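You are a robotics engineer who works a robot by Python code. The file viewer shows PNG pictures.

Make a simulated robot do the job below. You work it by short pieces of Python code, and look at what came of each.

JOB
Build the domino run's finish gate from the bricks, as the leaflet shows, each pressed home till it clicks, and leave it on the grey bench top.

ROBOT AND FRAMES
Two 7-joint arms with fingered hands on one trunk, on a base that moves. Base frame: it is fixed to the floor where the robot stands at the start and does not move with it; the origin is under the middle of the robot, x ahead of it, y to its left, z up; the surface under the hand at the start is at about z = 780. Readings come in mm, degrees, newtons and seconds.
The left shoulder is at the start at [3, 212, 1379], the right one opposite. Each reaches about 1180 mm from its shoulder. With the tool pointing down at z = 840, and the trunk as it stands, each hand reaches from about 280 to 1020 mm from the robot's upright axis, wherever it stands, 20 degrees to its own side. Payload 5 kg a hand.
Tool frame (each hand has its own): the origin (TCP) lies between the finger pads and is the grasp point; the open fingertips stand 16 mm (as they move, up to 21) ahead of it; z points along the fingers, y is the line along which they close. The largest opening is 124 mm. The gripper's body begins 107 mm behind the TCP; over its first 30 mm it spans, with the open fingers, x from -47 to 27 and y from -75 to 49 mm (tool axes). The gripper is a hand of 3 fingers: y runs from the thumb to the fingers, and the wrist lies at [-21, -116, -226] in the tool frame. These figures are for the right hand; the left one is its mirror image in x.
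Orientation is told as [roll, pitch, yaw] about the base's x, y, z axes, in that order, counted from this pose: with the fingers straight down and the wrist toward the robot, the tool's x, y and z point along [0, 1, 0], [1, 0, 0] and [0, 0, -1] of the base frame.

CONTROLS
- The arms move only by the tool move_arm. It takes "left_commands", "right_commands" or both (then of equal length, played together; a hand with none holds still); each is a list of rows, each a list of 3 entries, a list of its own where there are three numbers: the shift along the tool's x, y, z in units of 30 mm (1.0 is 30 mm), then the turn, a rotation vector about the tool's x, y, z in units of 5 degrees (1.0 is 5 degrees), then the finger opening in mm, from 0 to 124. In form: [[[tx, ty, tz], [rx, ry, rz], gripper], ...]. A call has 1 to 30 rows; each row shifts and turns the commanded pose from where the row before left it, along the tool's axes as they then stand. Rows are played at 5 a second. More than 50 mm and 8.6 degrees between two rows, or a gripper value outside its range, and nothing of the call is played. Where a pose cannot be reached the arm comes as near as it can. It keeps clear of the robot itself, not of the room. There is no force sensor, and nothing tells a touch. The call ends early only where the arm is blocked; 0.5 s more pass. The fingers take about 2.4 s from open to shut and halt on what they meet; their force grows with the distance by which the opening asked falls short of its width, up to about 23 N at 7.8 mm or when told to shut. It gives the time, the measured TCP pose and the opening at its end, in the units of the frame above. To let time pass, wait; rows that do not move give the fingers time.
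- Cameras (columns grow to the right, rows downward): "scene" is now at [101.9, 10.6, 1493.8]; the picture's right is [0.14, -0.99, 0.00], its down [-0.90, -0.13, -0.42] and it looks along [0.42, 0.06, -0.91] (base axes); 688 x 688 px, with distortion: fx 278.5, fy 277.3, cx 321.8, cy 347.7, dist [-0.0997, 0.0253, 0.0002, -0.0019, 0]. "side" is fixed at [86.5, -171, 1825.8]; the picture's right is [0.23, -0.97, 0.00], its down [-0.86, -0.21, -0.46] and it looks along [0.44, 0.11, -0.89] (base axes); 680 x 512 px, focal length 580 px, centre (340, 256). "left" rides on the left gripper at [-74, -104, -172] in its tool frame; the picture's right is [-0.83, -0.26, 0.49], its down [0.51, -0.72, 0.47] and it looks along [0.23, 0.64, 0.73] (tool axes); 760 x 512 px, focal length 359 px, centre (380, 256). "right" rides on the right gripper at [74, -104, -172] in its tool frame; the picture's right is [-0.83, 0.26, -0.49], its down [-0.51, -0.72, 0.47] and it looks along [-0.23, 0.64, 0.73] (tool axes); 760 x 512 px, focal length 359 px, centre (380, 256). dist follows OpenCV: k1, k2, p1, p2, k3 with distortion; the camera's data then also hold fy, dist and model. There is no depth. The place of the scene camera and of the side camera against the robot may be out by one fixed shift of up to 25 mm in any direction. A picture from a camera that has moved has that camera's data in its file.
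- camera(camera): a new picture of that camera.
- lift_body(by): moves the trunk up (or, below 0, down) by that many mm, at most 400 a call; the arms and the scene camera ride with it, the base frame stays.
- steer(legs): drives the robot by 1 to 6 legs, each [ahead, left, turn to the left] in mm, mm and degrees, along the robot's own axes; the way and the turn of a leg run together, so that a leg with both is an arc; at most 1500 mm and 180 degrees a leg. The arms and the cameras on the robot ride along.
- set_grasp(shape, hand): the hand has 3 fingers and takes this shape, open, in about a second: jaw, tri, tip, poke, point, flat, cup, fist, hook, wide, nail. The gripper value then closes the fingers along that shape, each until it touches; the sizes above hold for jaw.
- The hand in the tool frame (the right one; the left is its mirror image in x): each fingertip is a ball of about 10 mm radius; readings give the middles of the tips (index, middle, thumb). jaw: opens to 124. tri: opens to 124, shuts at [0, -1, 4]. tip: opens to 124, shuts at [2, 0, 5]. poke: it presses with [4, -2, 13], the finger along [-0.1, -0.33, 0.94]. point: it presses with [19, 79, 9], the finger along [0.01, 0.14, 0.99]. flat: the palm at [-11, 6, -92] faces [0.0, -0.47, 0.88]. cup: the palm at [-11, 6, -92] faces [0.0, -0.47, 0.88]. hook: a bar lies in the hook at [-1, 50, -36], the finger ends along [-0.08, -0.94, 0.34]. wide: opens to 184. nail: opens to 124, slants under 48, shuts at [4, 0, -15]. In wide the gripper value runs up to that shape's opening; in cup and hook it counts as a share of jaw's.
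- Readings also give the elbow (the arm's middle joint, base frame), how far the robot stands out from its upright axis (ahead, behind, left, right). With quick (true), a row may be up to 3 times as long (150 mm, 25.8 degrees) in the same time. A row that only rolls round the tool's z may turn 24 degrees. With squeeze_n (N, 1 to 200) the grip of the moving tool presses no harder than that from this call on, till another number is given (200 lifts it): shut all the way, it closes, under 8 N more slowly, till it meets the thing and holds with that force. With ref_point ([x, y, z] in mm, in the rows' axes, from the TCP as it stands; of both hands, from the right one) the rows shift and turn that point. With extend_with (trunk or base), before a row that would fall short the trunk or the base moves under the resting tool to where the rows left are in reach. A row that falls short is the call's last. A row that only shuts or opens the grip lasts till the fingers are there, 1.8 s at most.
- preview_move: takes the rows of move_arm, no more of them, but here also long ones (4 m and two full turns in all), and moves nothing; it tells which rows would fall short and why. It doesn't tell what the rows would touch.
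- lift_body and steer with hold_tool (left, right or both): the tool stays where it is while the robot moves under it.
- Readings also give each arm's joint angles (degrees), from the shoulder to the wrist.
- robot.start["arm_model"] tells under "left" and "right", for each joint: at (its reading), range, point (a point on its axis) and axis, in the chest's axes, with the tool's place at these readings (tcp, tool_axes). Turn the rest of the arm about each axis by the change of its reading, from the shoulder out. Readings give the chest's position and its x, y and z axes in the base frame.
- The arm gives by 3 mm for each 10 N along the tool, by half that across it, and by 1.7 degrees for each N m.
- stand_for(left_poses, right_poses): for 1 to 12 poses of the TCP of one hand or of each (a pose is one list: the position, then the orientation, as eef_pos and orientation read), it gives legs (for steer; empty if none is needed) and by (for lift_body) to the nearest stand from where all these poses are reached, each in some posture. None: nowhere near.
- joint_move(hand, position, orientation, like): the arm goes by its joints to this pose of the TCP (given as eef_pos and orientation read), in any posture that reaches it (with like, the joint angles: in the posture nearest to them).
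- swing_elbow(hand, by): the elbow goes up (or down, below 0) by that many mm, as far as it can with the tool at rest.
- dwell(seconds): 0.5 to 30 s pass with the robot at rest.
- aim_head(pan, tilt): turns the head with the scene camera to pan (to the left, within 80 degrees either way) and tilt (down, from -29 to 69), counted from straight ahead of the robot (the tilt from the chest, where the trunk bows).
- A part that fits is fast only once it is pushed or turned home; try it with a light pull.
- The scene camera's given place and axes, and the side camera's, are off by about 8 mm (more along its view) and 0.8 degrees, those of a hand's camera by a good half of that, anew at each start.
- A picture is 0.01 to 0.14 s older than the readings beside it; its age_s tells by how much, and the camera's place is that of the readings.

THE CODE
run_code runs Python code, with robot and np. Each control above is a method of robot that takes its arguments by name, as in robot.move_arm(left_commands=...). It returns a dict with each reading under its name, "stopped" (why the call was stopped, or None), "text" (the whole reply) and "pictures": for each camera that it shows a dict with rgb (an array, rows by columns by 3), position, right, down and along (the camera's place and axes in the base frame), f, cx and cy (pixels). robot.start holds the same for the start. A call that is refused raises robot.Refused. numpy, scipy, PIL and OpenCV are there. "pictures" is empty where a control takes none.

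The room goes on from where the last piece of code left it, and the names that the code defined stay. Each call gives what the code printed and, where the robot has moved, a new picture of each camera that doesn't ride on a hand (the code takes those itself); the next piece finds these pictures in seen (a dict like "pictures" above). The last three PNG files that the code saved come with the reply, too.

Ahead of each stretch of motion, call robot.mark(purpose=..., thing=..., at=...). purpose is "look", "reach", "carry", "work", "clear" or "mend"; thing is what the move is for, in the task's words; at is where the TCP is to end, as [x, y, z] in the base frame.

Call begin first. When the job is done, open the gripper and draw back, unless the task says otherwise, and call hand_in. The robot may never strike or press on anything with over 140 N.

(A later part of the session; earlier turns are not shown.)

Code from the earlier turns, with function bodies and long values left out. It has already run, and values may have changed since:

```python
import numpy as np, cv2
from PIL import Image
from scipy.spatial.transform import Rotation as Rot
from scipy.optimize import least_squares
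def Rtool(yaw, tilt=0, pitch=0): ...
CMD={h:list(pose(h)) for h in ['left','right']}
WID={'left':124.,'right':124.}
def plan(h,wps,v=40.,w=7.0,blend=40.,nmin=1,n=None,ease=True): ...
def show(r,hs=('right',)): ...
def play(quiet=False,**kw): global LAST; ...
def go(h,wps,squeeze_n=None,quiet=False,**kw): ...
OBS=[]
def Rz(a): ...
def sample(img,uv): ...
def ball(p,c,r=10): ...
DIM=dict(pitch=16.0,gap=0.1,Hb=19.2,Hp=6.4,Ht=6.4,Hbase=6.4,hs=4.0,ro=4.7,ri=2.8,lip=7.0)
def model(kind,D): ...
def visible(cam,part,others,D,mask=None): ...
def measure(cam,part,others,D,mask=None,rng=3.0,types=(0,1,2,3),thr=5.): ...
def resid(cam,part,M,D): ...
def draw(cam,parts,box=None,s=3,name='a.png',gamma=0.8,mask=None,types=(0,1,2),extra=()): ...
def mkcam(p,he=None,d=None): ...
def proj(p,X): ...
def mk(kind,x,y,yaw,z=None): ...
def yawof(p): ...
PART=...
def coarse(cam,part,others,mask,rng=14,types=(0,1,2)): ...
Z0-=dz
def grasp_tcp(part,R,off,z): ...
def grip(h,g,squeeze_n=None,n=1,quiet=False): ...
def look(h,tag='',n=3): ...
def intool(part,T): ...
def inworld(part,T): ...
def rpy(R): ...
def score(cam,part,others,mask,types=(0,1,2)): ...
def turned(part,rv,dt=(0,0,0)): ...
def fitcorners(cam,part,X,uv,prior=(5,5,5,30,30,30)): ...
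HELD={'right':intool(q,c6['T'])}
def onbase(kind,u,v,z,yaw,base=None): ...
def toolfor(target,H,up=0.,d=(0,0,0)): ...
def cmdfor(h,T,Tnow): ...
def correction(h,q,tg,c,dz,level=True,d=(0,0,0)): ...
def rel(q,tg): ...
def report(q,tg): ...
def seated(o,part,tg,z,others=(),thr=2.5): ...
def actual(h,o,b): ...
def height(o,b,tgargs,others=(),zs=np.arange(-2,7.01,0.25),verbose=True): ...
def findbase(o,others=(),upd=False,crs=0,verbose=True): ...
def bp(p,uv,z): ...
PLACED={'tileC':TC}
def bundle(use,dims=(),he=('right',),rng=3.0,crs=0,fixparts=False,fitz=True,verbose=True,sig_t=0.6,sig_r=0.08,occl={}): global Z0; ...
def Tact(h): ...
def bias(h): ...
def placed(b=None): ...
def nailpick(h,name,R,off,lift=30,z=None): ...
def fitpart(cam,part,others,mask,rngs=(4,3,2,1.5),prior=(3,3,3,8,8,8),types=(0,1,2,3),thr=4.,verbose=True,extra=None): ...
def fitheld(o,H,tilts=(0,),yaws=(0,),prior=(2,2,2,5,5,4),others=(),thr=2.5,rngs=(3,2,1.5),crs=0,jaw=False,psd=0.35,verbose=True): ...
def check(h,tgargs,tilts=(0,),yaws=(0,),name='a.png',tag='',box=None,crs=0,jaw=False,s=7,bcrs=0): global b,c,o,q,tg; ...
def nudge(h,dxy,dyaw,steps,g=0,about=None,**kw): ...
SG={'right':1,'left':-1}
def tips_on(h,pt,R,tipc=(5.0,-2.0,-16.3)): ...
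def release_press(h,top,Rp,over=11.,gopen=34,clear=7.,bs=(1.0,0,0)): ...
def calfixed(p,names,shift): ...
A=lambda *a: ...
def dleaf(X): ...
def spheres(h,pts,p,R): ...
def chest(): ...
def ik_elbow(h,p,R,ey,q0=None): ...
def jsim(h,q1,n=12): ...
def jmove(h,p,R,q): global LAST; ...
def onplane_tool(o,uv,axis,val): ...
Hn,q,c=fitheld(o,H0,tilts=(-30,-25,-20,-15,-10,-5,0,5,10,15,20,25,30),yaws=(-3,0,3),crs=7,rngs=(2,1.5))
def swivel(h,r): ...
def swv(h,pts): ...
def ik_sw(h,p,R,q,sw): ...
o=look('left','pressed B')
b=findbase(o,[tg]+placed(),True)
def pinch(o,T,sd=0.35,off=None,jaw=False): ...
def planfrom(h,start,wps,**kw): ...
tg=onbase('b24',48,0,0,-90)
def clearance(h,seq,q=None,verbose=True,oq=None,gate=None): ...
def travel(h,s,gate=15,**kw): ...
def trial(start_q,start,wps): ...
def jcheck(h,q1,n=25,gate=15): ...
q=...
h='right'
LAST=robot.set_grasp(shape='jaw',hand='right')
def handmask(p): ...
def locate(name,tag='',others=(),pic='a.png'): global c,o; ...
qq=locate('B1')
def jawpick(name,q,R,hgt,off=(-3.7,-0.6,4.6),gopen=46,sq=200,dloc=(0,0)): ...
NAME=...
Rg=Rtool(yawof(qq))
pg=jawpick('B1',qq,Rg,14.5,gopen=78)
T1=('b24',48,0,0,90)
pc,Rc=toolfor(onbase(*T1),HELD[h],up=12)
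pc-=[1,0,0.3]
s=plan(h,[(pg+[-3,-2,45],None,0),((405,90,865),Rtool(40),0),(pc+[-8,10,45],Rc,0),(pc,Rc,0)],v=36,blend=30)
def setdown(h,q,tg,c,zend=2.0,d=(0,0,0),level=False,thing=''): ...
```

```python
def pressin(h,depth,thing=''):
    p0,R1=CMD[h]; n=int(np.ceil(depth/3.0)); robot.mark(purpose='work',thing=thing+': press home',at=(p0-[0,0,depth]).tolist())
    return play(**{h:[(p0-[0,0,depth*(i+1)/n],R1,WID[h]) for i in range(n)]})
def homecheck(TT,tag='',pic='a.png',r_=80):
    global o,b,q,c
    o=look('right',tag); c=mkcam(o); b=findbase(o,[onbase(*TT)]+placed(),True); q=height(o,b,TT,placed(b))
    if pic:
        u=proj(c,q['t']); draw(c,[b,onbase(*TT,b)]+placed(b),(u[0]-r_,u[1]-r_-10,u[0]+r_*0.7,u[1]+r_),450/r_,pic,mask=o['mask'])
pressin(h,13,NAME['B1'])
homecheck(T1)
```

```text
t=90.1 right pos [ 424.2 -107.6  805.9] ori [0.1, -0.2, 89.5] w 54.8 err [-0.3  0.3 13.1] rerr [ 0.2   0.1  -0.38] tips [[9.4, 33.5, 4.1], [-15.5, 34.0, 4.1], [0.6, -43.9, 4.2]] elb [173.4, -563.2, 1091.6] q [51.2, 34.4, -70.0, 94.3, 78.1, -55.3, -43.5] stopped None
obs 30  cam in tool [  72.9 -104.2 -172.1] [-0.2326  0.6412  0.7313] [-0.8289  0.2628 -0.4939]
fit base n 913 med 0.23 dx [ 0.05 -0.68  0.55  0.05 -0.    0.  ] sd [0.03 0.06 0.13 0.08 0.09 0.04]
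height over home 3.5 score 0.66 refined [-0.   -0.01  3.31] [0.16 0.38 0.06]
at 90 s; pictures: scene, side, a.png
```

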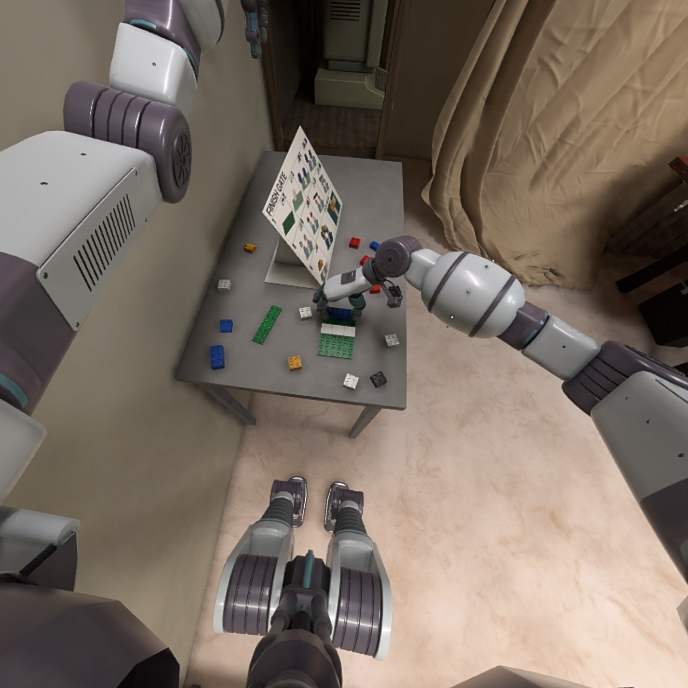

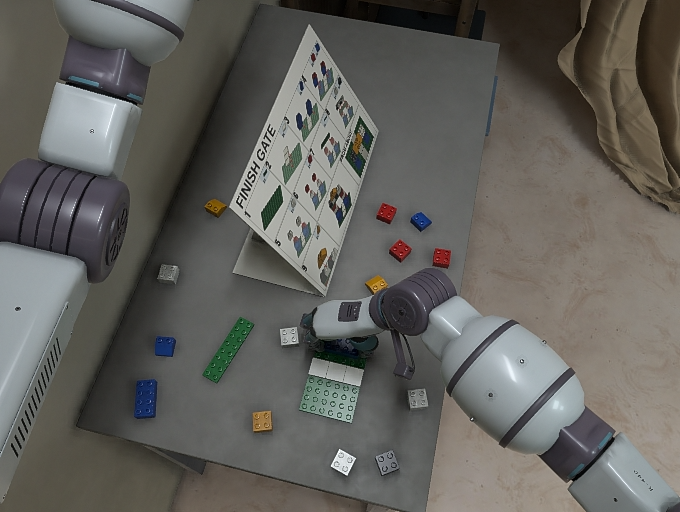

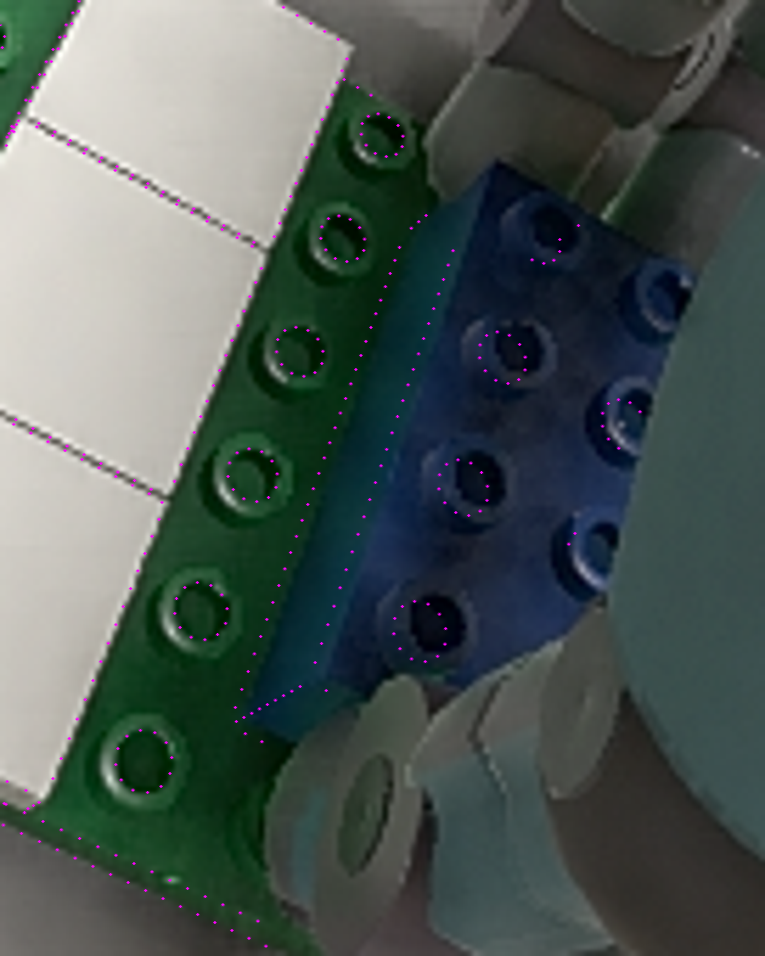

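```python
def jaw_toppress(top,Rp,over,gopen,unload,rise=26.,bs=(0.5,0,0),thing='',tipc=(-3.2,0.5,4.6),gp=0):
    h='right'; p0,R1=CMD[h]; ph=np.array(top,float)+[0,0,10]-Rp@np.array(tipc)-np.array(bs); up=ph+[0,0,3.4+5]
    robot.mark(purpose='work',thing=thing+': press home',at=ph.tolist())
    a=p0+[0,0,unload]; s=[(p0+[0,0,unload*0.6],R1,WID[h]),(a,R1,gopen),(a+[0,0,1],R1,gopen)]
    rv=Rot.from_matrix(Rp@R1.T).as_rotvec()
    s+=[(a+(up-a)*[0.1,0.1,0.4],R1,gopen),(a+(up-a)*[0.3,0.3,0.85],R1,gopen)]
    n=max(3,int(np.ceil((gopen-gp)/11)))
    for i in range(1,n+1): f_=0.3+0.7*i/n; s.append((a+(up-a)*[f_,f_,1]+[0,0,1.5*np.sin(np.pi*i/n)],Rot.from_rotvec(rv*i/n).as_matrix()@R1,gopen+(gp-gopen)*i/n))
    zs=[7,4,1]; 
    while zs[-1]-3.5>-over: zs.append(zs[-1]-3.5)
    for z in zs+[-over]: s.append((ph+[0,0,z],Rp,gp))
    play(right=s); return ph
tg=onbase(*T1)
ph=jaw_toppress(tg['t']+[0,0,23.0],CMD[h][1],15,70,12,thing=NAME['B1'])
homecheck(T1); print(c['T'][0]-ph)
```

```text
t=98.1 right pos [ 424.3 -110.5  824.9] ori [0.2, -0.1, 89.5] w 0.0 err [ 0.6  2.1 16.9] rerr [ 0.1   0.2  -0.38] tips [[10.0, 5.2, 3.8], [-14.9, 2.0, 3.3], [0.1, -5.3, 2.0]] elb [173.9, -572.2, 1097.5] q [51.8, 35.3, -69.0, 96.1, 78.4, -57.0, -42.3] stopped None
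obs 31  cam in tool [  72.5 -105.5 -171.4] [-0.2278  0.6428  0.7314] [-0.8317  0.262  -0.4894]
fit base n 956 med 0.22 dx [ 2.09 -1.17  0.03  0.18 -0.01 -0.18] sd [0.03 0.06 0.15 0.09 0.1  0.04]
height over home -2.0 score 0.46 refined [-0.06 -0.08 -1.92] [-0.61  0.35 -0.16]
[1.1386912  1.3984435  1.56970108]
at 98 s; pictures: scene, side, a.png
```

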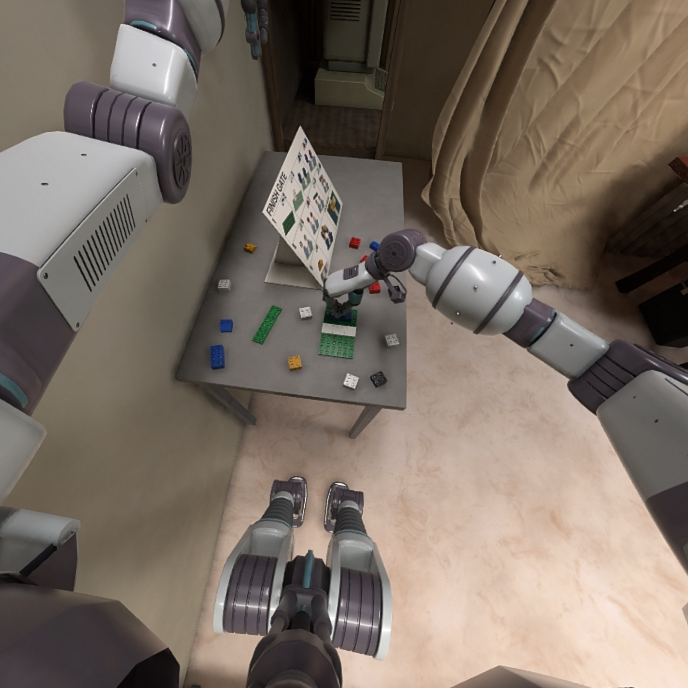

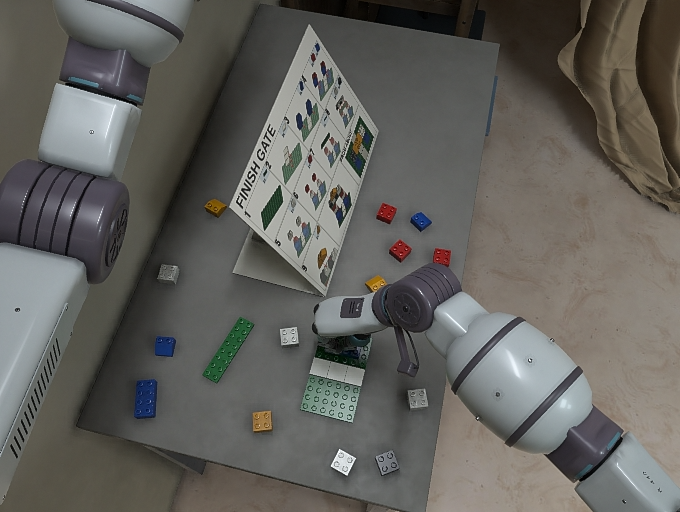

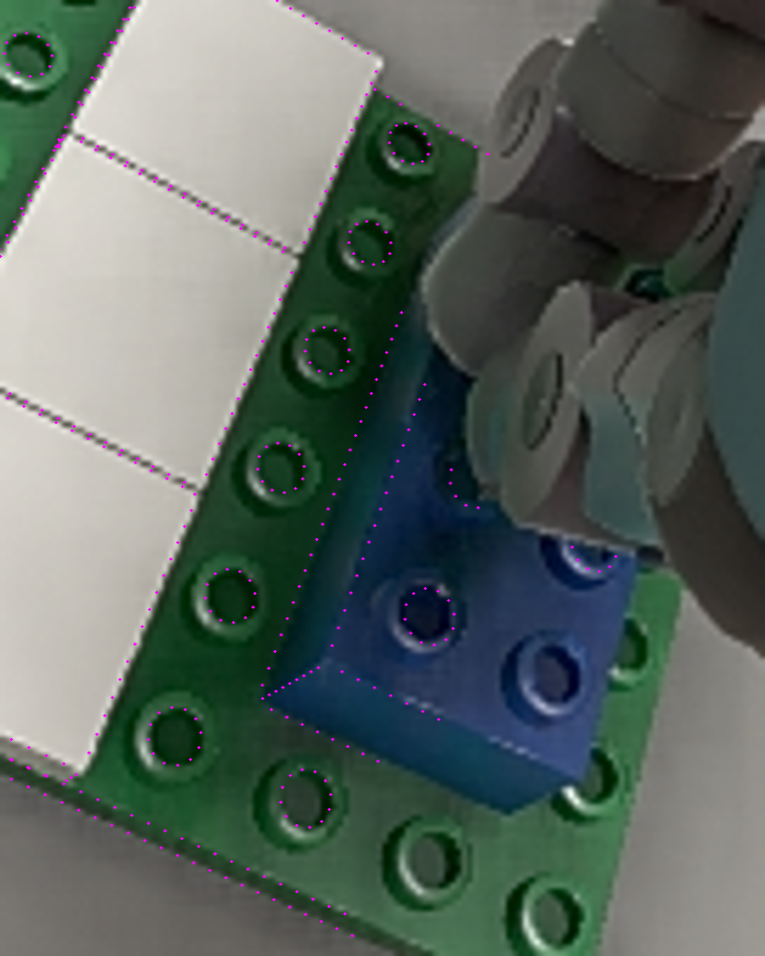

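```python
def handmask(p):
    m=np.zeros((512,760),np.uint8)
    poly=np.array([(760,225),(690,195),(585,176),(510,146),(475,150),(452,172),(428,190),(415,225),(440,255),(424,285),(412,320),(404,360),(408,400),(430,440),(470,452),(540,365),(590,425),(690,480),(725,512),(760,512)],float)
    if p['hand']=='left': poly[:,0]=759-poly[:,0]
    cv2.fillPoly(m,[poly.astype(np.int32)],1)
    c=mkcam(p); t,R=c['T']; tp=p['tips']; nail=tp[2][2]<-8
    def hull(*bs):
        pts=np.vstack([ball(c,t+R@np.array(x,float),r_) for x,r_ in bs]); cv2.fillPoly(m,[cv2.convexHull(pts.round().astype(np.int32))],1)
    kn=tp[2]+([0,-27,-10] if nail else [0,-11,-27])
    hull((tp[2],12.5),(kn,16)); hull((kn,16),((2*SG[p['hand']],-52,-70),16))
    for f_ in tp[:2]:
        if f_[2]<-30: continue
        k=f_+([0,20,-12] if nail else [0,12,-22]); hull((f_,11.2),(k,13)); hull((k,13),((f_[0],50,-75),14))
    return m>0
def height(o,b,tgargs,others=(),zs=np.arange(-2,7.01,0.25),verbose=True):
    c=mkcam(o); k,u,v,z,yaw=tgargs; sc=[]; q0=onbase(k,u,v,z+1.5,yaw,b)
    vis,Xw,uv=visible(c,q0,list(others),DIM,o['mask']); X,T,F,ty,*_=model(k,DIM); i=np.where(vis&np.isin(ty,(0,2,3)))[0]
    t=proj(c,Xw[i]+0.1*T[i]@q0['R'].T)-uv[i]; t/=np.linalg.norm(t,axis=1,keepdims=True); n=np.c_[-t[:,1],t[:,0]]; img=cv2.GaussianBlur(c['rgb'].astype(np.float32),(0,0),0.5)
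    for dz in zs:
        w=proj(c,Xw[i]+[0,0,dz-1.5]); g=np.linalg.norm(sample(img,w+0.5*n)-sample(img,w-0.5*n),axis=1); sc.append((np.tanh(g/20)*np.where(ty[i]==3,0.4,1)).mean())
    sc=np.array(sc); j=sc.argmax()
    q=fitpart(c,onbase(k,u,v,z+zs[j],yaw,b),list(others),o['mask'],rngs=(1.5,1.2),prior=(0.12,0.12,2,1,1,0.3),thr=2.5,verbose=False,types=(0,2,3))
    tg=onbase(k,u,v,z,yaw,b)
    if verbose: print('height over home',zs[j],'score',sc[j].round(2),'(at 0:',sc[8].round(2),'at 3.25:',sc[21].round(2),') n',len(i),'refined',(q['t']-tg['t']).round(2),rpy(q['R']@tg['R'].T))
    return q
for k in (30,31):
    oo=OBS[k]; oo['mask']=handmask(oo); bb=findbase(oo,[onbase(*T1)]+placed(),verbose=False); height(oo,bb,T1,placed(bb))
ims=[]
for k in (30,31):
    im=OBS[k]['rgb'].copy(); im[OBS[k]['mask']]=(im[OBS[k]['mask']]*0.7+[70,0,0]).astype(np.uint8); ims.append(cv2.resize(im[200:480,290:500],None,fx=3,fy=3))
Image.fromarray(np.hstack(ims)).save('a.png')
```

```text
height over home 1.25 score 0.26 (at 0: 0.23 at 3.25: 0.21 ) n 137 refined [ 0.11 -0.11  1.24] [-0.88 -1.18 -0.02]
height over home -0.25 score 0.43 (at 0: 0.43 at 3.25: 0.29 ) n 113 refined [0.27 0.1  0.13] [-0.11 -2.36 -0.06]
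at 98 s; pictures: a.png
```

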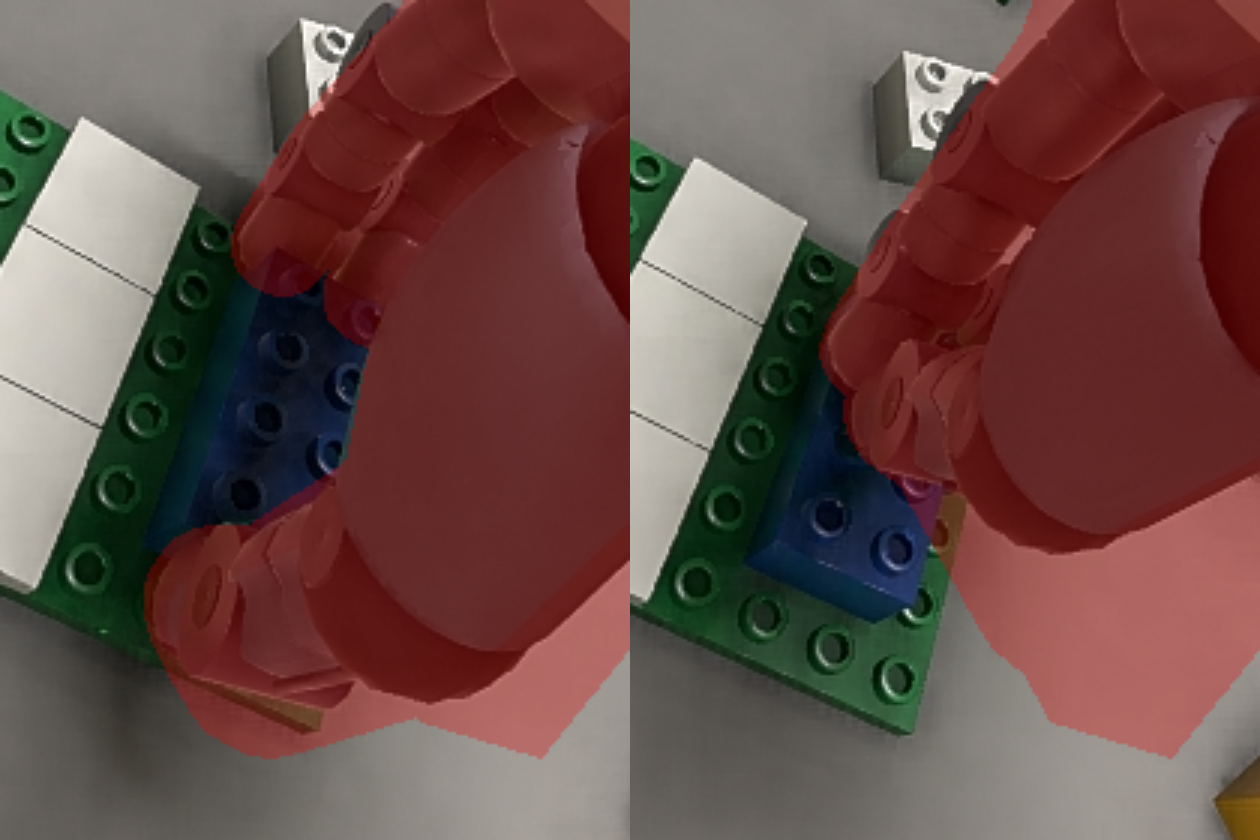

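```python
robot.mark(purpose='reach',thing=NAME['B2'],at=[256,205,798])
p0,R1=CMD[h]
go(h,[(np.r_[p0[:2],845],None,0),(np.r_[p0[:2]+[0,8],875],Rtool(86),40)],v=25,blend=10)
homecheck(T1,r_=75)
```

```text
t=100.5 right pos [ 423.8 -104.1  876.3] ori [0.0, 0.3, 86.0] w 39.1 err [0.1 0.5 1.3] rerr [-0.3   0.02  0.  ] tips [[8.1, 29.7, 5.1], [-15.2, 30.4, 4.9], [0.4, -29.4, 3.1]] elb [180.7, -584.0, 1115.7] q [54.6, 36.8, -68.4, 102.0, 75.5, -58.6, -32.6] stopped None
obs 32  cam in tool [  71.6 -104.6 -171.4] [-0.234   0.6412  0.7308] [-0.8296  0.2602 -0.494 ]
fit base n 1168 med 0.2 dx [-0.55 -0.01  1.14 -0.21 -0.04  0.06] sd [0.03 0.04 0.1  0.09 0.08 0.03]
height over home -0.75 score 0.65 (at 0: 0.62 at 3.25: 0.37 ) n 256 refined [0.24 0.24 0.11] [ 0.48 -2.08 -0.04]
at 100 s; pictures: scene, side, a.png
```

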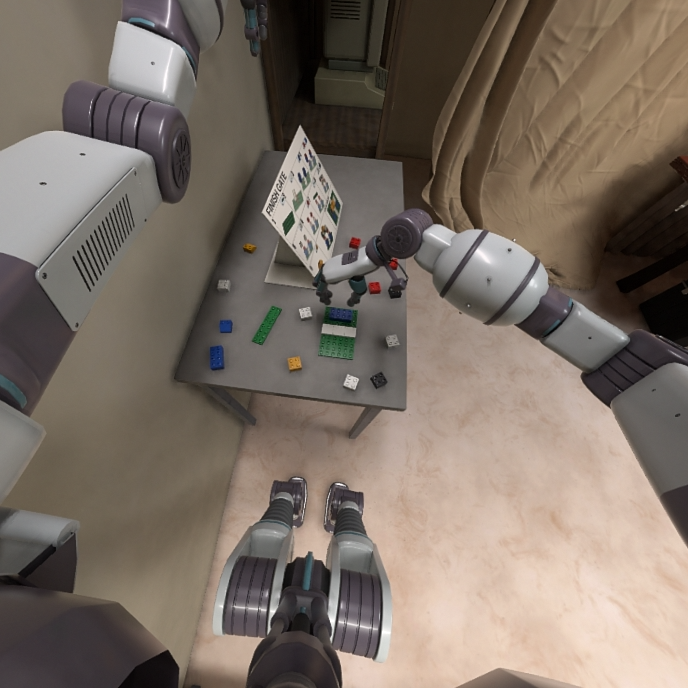

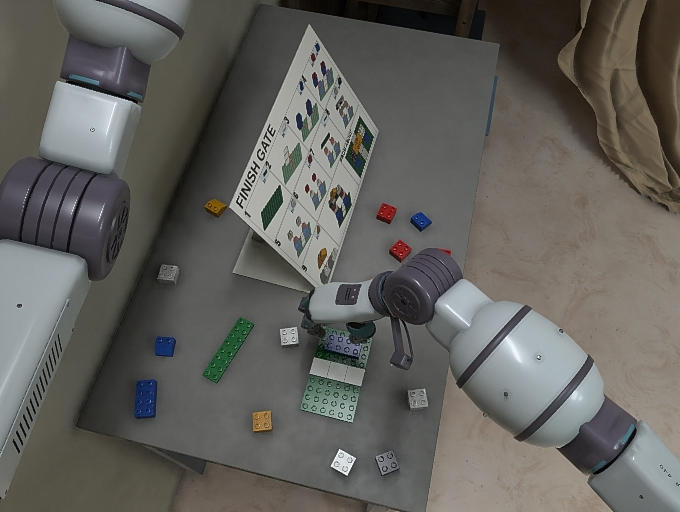

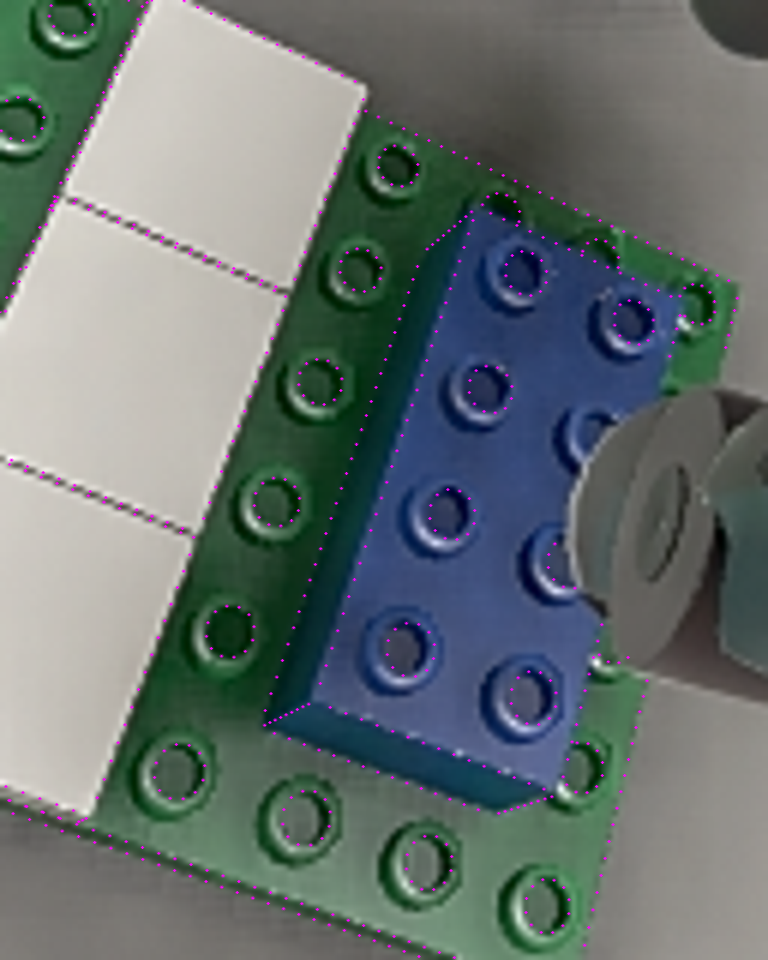

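```python
PLACED['B1']=T1
Rg=Rtool(yawof(PART['B2'])); pg=grasp_tcp(PART['B2'],Rg,(-3.7,-0.6,4.6),Z0+14.5)
robot.mark(purpose='reach',thing=NAME['B2'],at=pg.tolist())
travel(h,plan(h,[(pg+[10,-25,75],Rg,78),(pg+[0,0,42],Rg,78)],v=40,blend=25))
qq=locate('B2',pic='b.png')
if np.linalg.norm(qq['t'][:2]-PART['B2']['t'][:2])>4: raise RuntimeError('look first')
Rg=Rtool(yawof(qq)); pg=jawpick('B2',qq,Rg,14.5,gopen=78); HELD[h]['t']+=[0.5,-3.2,-1]
T2=('b24',-48,0,0,90)
pc,Rc=toolfor(onbase(*T2),HELD[h],up=12); pc-=[0,0,0.3]
robot.mark(purpose='carry',thing=NAME['B2'],at=pc.tolist())
travel(h,plan(h,[(pg+[0,-2,48],None,0),(pc+[-8,25,50],Rc,0),(pc+[0,0,25],Rc,0),(pc,Rc,0)],v=36,blend=25))
check(h,T2,tilts=(-4,0,4),crs=4,jaw=True,bcrs=4)
```

```text
right 13 rows, ik True {'wall': (44, 'cam', 12), 'leaf': (87, 'fing', 1), 'other': (114, 'wrist', 10)} end q [ 33.  -2. -77. 103.  -7. -92.  60.] elbow [  94. -274.  954.] swivel 29
t=104.2 right pos [257.7 208.6 839.3] ori [0.1, 0.0, 18.3] w 75.9 err [ 2.9  0.4 -0.8] rerr [ 0.09  0.03 -0.1 ] tips [[8.9, 48.7, 4.2], [-15.4, 48.9, 5.1], [1.0, -48.8, 2.9]] elb [98.5, -273.8, 957.6] q [33.8, -1.6, -77.0, 102.2, -6.0, -91.1, 60.6] stopped None
obs 33 hover B2 cam in tool [  74.9 -103.3 -171.6] [-0.2322  0.6409  0.7317] [-0.8304  0.261  -0.4922]
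fit b24 n 294 med 0.14 dx [-0.5  -0.14  0.17  0.01 -0.05  0.12] sd [0.19 0.07 0.31 0.13 0.13 0.11]
B2 [254.9 204.3 779.2] 18.5 was [255.4 204.5 779. ] 18.4 bias [ 3.1  0.9 -1. ]
t=107.3 right pos [251.6 206.5 797.8] ori [0.1, 0.0, 18.3] w 57.0 err [ 0.8 -0.6 -0. ] rerr [ 0.09  0.03 -0.22] tips [[7.4, 37.9, 4.7], [-15.9, 39.1, 5.5], [-0.3, -40.2, 3.0]] elb [88.3, -284.3, 952.3] q [32.4, -0.5, -78.6, 99.1, -7.5, -86.8, 62.4] stopped None
right 15 rows, ik True {'wall': (46, 'cam', 0), 'leaf': (166, 'fing', 14), 'other': (138, 'wrist', 2)} end q [ 56.  42. -83. 109.  72. -47. -29.] elbow [ 165. -616. 1134.] swivel 78
t=110.6 right pos [ 330.  -106.7  816.3] ori [0.0, 0.2, 89.1] w 57.1 err [0.2 1.8 1.1] rerr [-0.2  0.  -0.3] tips [[7.4, 37.9, 4.7], [-15.9, 39.1, 5.5], [-0.9, -40.3, 2.9]] elb [159.1, -616.2, 1129.4] q [54.7, 41.8, -81.6, 109.3, 71.1, -47.9, -28.9] stopped None
obs 34  cam in tool [  73.9 -105.6 -171.4] [-0.2305  0.6406  0.7326] [-0.8302  0.2633 -0.4914]
 start (4, 0) score 0.909 in tool [-2.5 -0.7 16.8] rpy [ 0.69  0.39 89.48] pinch 0.02
 start (0, 0) score 0.908 in tool [-2.5 -0.7 16.8] rpy [ 0.65  0.4  89.48] pinch -0.0
 start (-4, 0) score 0.905 in tool [-2.5 -0.8 16.7] rpy [ 0.61  0.39 89.48] pinch -0.04
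fit b24 n 177 med 0.2 dx [ 0.13  0.22 -0.35  0.11  0.01  0.04] sd [0.19 0.31 0.47 0.48 0.37 0.21]
fit base n 505 med 0.15 dx [-0.29 -0.38  0.95 -0.04 -0.17 -0.12] sd [0.07 0.06 0.16 0.13 0.09 0.04]
OFFSET (base axes) [-0.67  3.5  12.59] turn [-0.23  0.87  0.23]
at 111 s; pictures: scene, side, b.png, a.png
```

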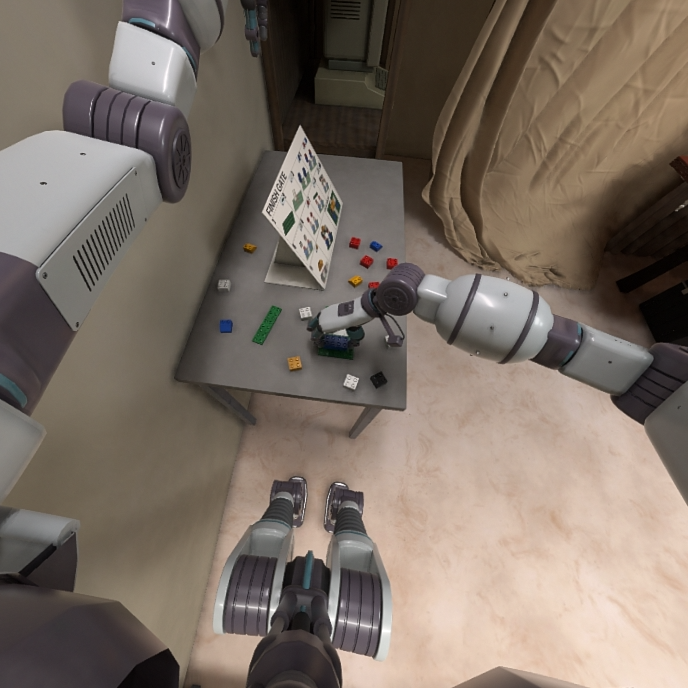

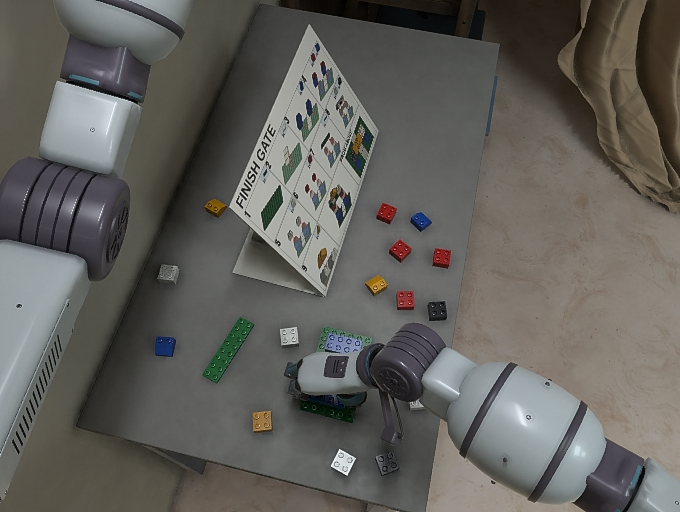

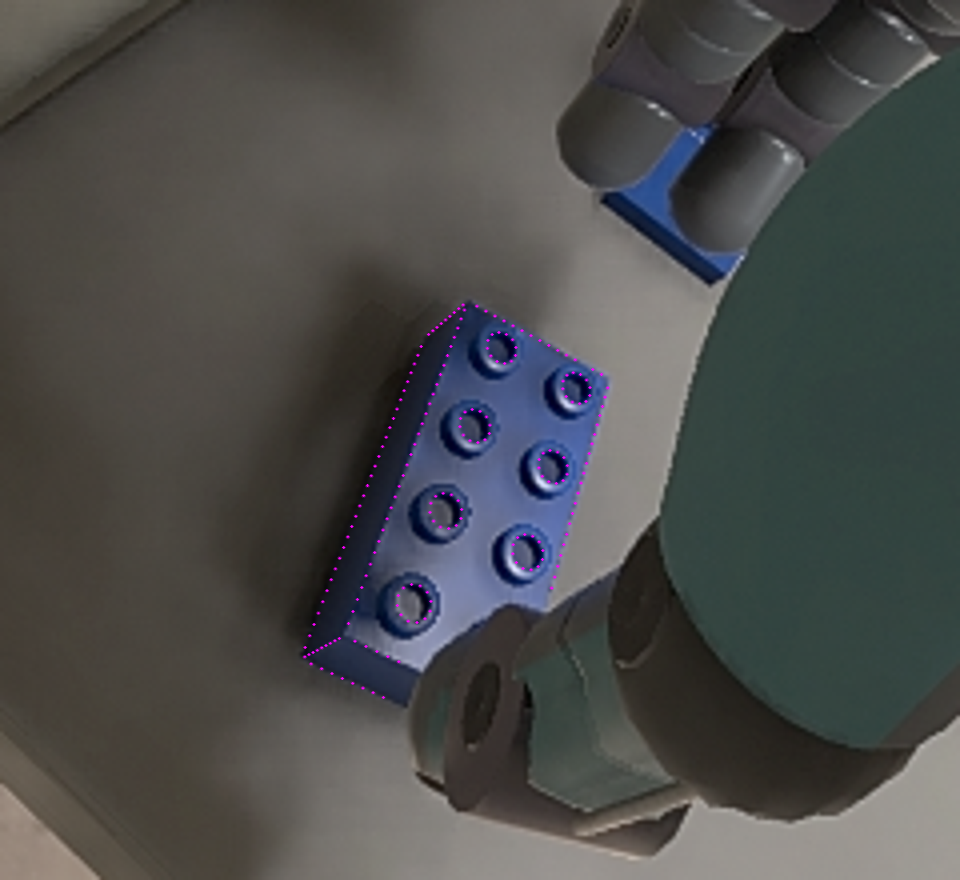

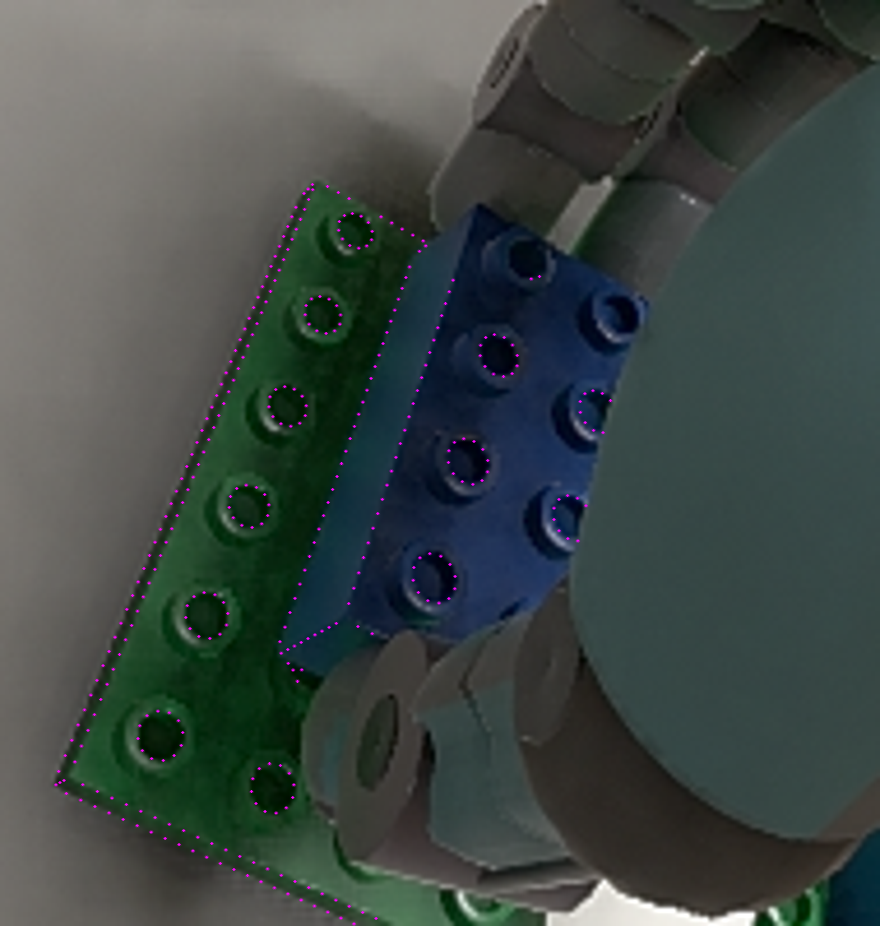

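```python
setdown(h,q,tg,c,1.8,d=(-0.5,0,0),thing=NAME['B2'])
check(h,T2,jaw=True)
q2=seated(o,q,tg,3.5,placed(b)); report(q2,tg)
```

```text
t=112.1 right pos [ 329.3 -111.8  806.1] ori [0.1, 0.2, 89.1] w 57.1 err [-0.7  0.2  1.7] rerr [-0.2   0.1  -0.06] tips [[7.4, 37.9, 4.7], [-15.9, 39.1, 5.5], [-0.9, -40.3, 2.9]] elb [159.2, -617.2, 1130.0] q [54.7, 41.9, -82.5, 108.6, 71.2, -46.8, -29.6] stopped None
obs 35  cam in tool [  73.  -104.1 -172.1] [-0.2322  0.6408  0.7318] [-0.8288  0.2635 -0.4938]
 start (0, 0) score 0.782 in tool [-2.7 -0.6 16.9] rpy [ 0.41  0.66 89.23] pinch 0.16
fit b24 n 176 med 0.21 dx [-0.01 -0.02  0.02 -0.01 -0.   -0.01] sd [0.22 0.32 0.48 0.51 0.51 0.25]
fit base n 459 med 0.14 dx [-0.52 -0.3  -0.28  0.06 -0.07  0.1 ] sd [0.08 0.06 0.16 0.13 0.09 0.04]
OFFSET (base axes) [-0.27 -0.62  4.17] turn [-0.72  0.49 -0.16]
fit b24 n 175 med 0.19 dx [ 0.12  0.34 -0.   -0.13  0.27  0.23] sd [0.1  0.14 0.05 0.37 0.35 0.24]
OFFSET (base axes) [0.08 0.07 3.5 ] turn [-0.13  0.27  0.08]
at 112 s; pictures: scene, side, a.png
```

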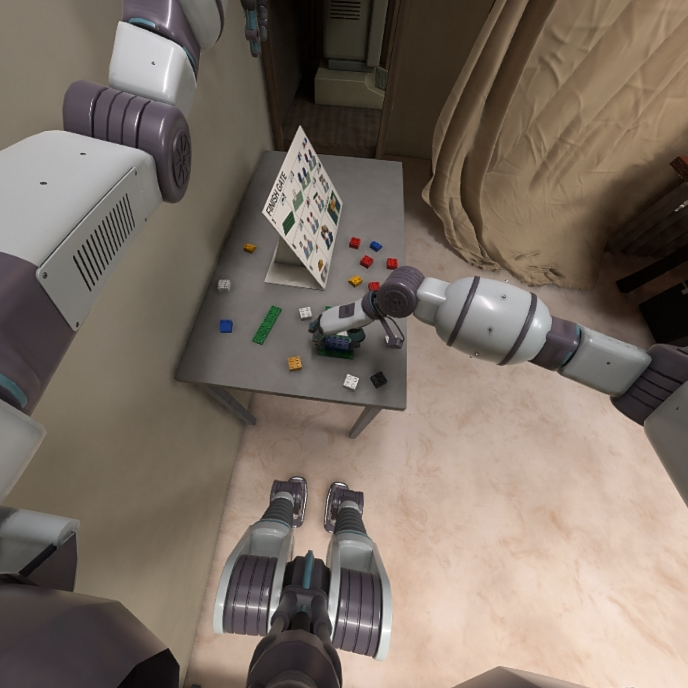

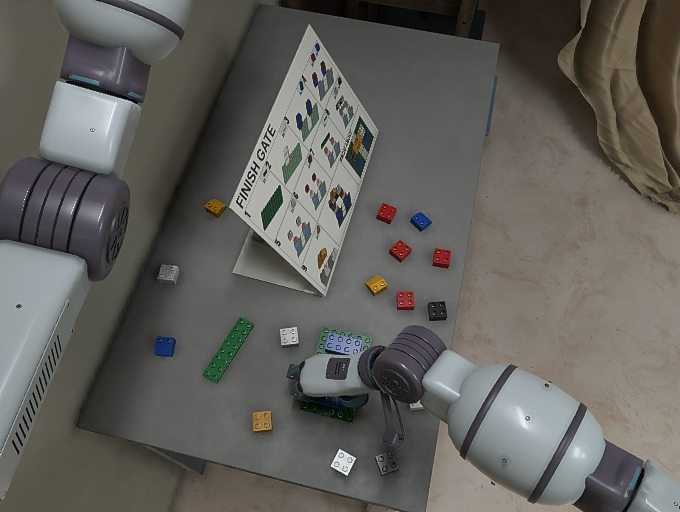

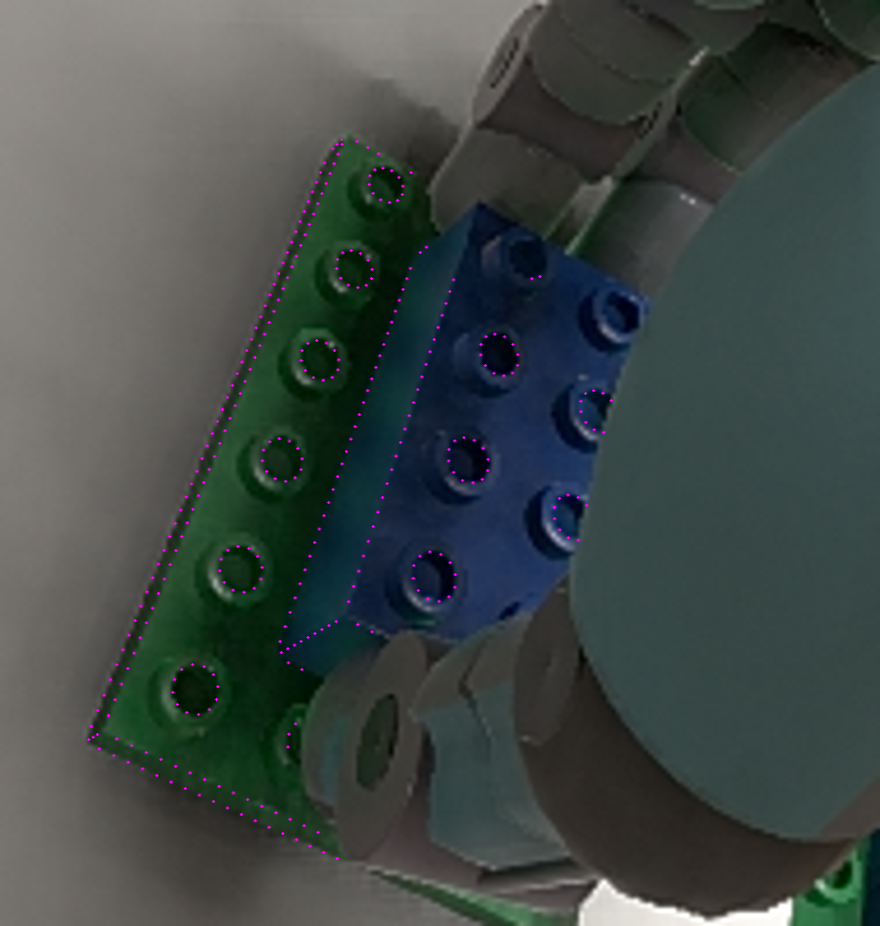

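```python
tg=onbase(*T2)
ph=jaw_toppress(tg['t']+[0,0,24.4],CMD[h][1],16.5,70,2,thing=NAME['B2'],bs=(0,0.5,0))
homecheck(T2); print(c['T'][0]-ph)
```

```text
t=120.2 right pos [ 330.2 -111.5  824.3] ori [0.2, -0.3, 89.1] w 0.1 err [ 0.6  1.5 16.4] rerr [ 0.3   0.2  -0.06] tips [[3.8, 2.9, 4.1], [-14.8, 2.1, 1.6], [-4.2, -9.4, 3.4]] elb [159.8, -615.9, 1132.6] q [55.2, 42.3, -81.4, 109.7, 72.3, -47.9, -29.3] stopped None
obs 36  cam in tool [  73.8 -103.6 -171.6] [-0.2319  0.6402  0.7324] [-0.8297  0.2629 -0.4924]
fit base n 600 med 0.29 dx [ 0.59 -0.82  0.62 -0.14 -0.39 -0.18] sd [0.08 0.06 0.15 0.11 0.1  0.04]
height over home 1.25 score 0.4 (at 0: 0.34 at 3.25: 0.33 ) n 140 refined [0.3  0.08 2.32] [ 1.53 -0.98  0.41]
[ 0.73356884  1.60442398 -0.34901868]
at 120 s; pictures: scene, side, a.png
```

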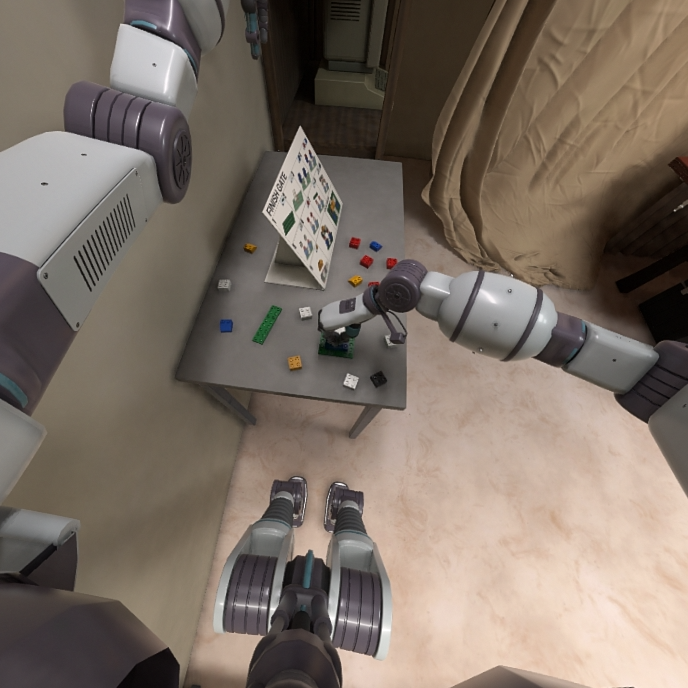

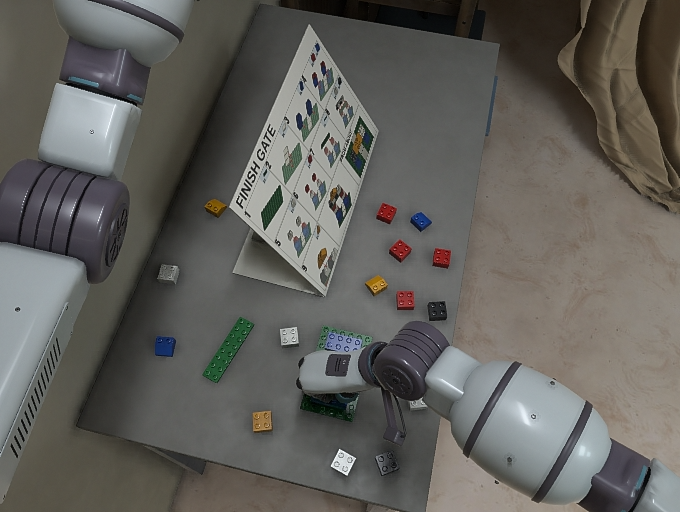

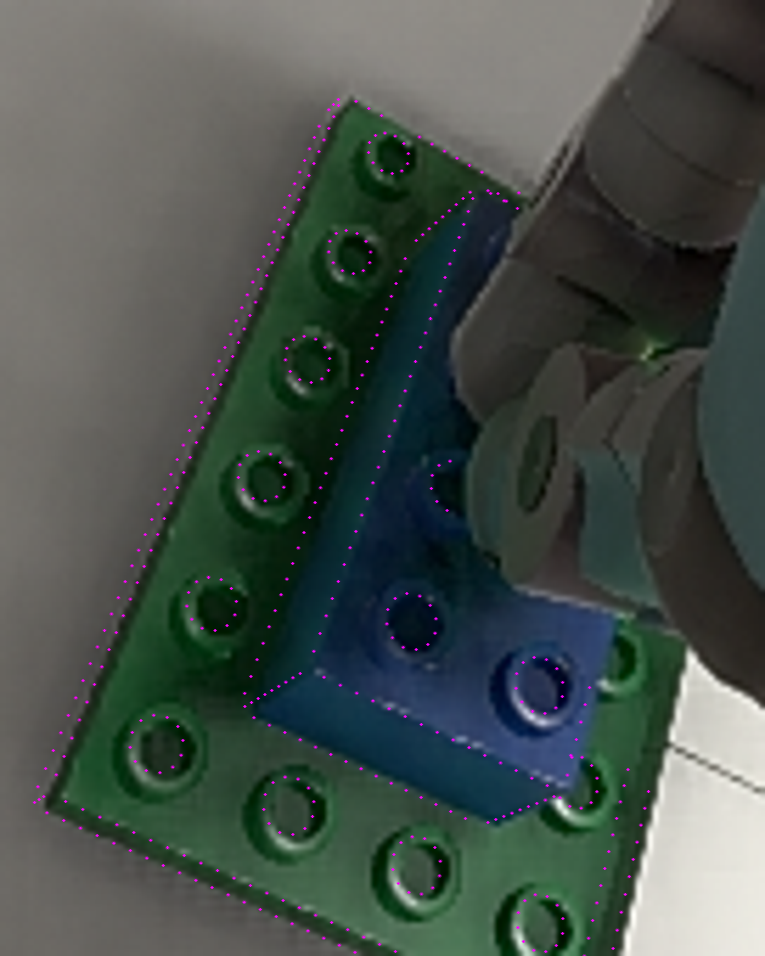

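```python
def edgemaps(cam):
    img=cv2.GaussianBlur(cam['rgb'].astype(np.float32),(0,0),0.8); gx=cv2.Sobel(img,-1,1,0)/8; gy=cv2.Sobel(img,-1,0,1)/8
    return [cv2.GaussianBlur(a.sum(2),(0,0),0.5) for a in (gx*gx,gx*gy,gy*gy)]
def findbase(o,others=(),upd=False,crs=3.5,verbose=True,inner=None):
    """pose of the plate with all placed parts, as one body; others: parts that only hide"""
    c=mkcam(o); b0=dict(PART['base']); mask=o['mask']
    hide=[q for q in others if all(np.linalg.norm(q['t']-p_['t'])>1.5 for p_ in placed())]
    def asm(b): return [b]+placed(b)
    def at(x): return dict(kind='base',t=b0['t']+x[:3],R=Rot.from_rotvec(np.radians(x[3:])).as_matrix()@b0['R'])
    # coarse search in x, y, yaw
    A_=asm(b0); Xs=[];Ns=[];Ws=[]
    for p_ in A_:
        vis,Xw,uv=visible(c,p_,A_+hide,DIM,mask); X,T,F,ty,*_=model(p_['kind'],DIM); i=np.where(vis&np.isin(ty,(0,1,2)))[0]
        if len(i)==0: continue
        t=proj(c,Xw[i]+0.1*T[i]@p_['R'].T)-uv[i]; t/=np.linalg.norm(t,axis=1,keepdims=True); Xs.append(Xw[i]); Ns.append(np.c_[-t[:,1],t[:,0]])
    Xs=np.vstack(Xs); n=np.vstack(Ns); Jxx,Jxy,Jyy=edgemaps(c); best=(-1,); g=np.arange(-(crs or 3.5),(crs or 3.5)+.01,0.5); sh=np.array([(a,b_,0) for a in g for b_ in g])
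    for yw in (-1.5,-1,-0.5,0,0.5,1,1.5):
        X=(Xs-b0['t'])@Rz(yw).T+b0['t']+[0,0,0.5]; w=np.round(proj(c,X[None]+sh[:,None])).astype(int); u=np.clip(w[...,0],0,759); v=np.clip(w[...,1],0,511)
        gn=np.sqrt(np.maximum(Jxx[v,u]*n[:,0]**2+2*Jxy[v,u]*n[:,0]*n[:,1]+Jyy[v,u]*n[:,1]**2,0)); gt=np.sqrt(np.maximum(Jxx[v,u]*n[:,1]**2-2*Jxy[v,u]*n[:,0]*n[:,1]+Jyy[v,u]*n[:,0]**2,0))
        sc=np.tanh(np.maximum(gn-0.7*gt,0)/14).mean(1); j=sc.argmax()
        if sc[j]>best[0]: best=(sc[j],sh[j],yw)
    x=np.r_[best[1][:2],0.5,0,0,best[2]]; prior=np.array([4,4,0.8,0.15,0.15,2.0]); x0=np.array([0,0,0.5,0,0,0])
    for rg in (2,1.5,1.3):
        A_=asm(at(x)); Ms=[measure(c,p_,A_+hide,DIM,mask,rg,thr=3.) for p_ in A_]
        def res(x): return [(resid(c,p_,M,DIM),M['w']) for p_,M in zip(asm(at(x)),Ms) if M is not None]
        f=lambda x:np.concatenate([np.sign(e)*np.sqrt(np.log1p((e/0.45)**2))*w*0.6 for e,w in res(x)]+[(x-x0)/prior])
        s=least_squares(f,x); x=s.x
    e=np.concatenate([a for a,_ in res(x)]); b=at(x)
    if verbose: print('assembly n',len(e),'med',np.median(np.abs(e)).round(2),'dx',x.round(2),'coarse',round(best[0],2),'sd',np.sqrt(np.diag(np.linalg.inv(s.jac.T@s.jac))).round(2))
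    if upd: PART['base']=mk('base',b['t'][0],b['t'][1],yawof(b))
    return b
b=findbase(o,[onbase(*T2)],True); q=height(o,b,T2,placed(b))
u=proj(c,q['t']); r_=80; _=draw(c,[b,onbase(*T2,b)]+placed(b),(u[0]-r_,u[1]-r_-10,u[0]+r_,u[1]+r_+30),450/r_,'a.png',mask=o['mask'])
```

```text
assembly n 768 med 0.17 dx [ 1.28  0.23 -0.07  0.02 -0.01  0.14] coarse 0.8 sd [0.11 0.07 0.19 0.12 0.1  0.05]
height over home -0.75 score 0.4 (at 0: 0.39 at 3.25: 0.28 ) n 134 refined [ 0.19  0.05 -0.14] [-0.49 -1.87 -0.08]
at 120 s; pictures: a.png
```

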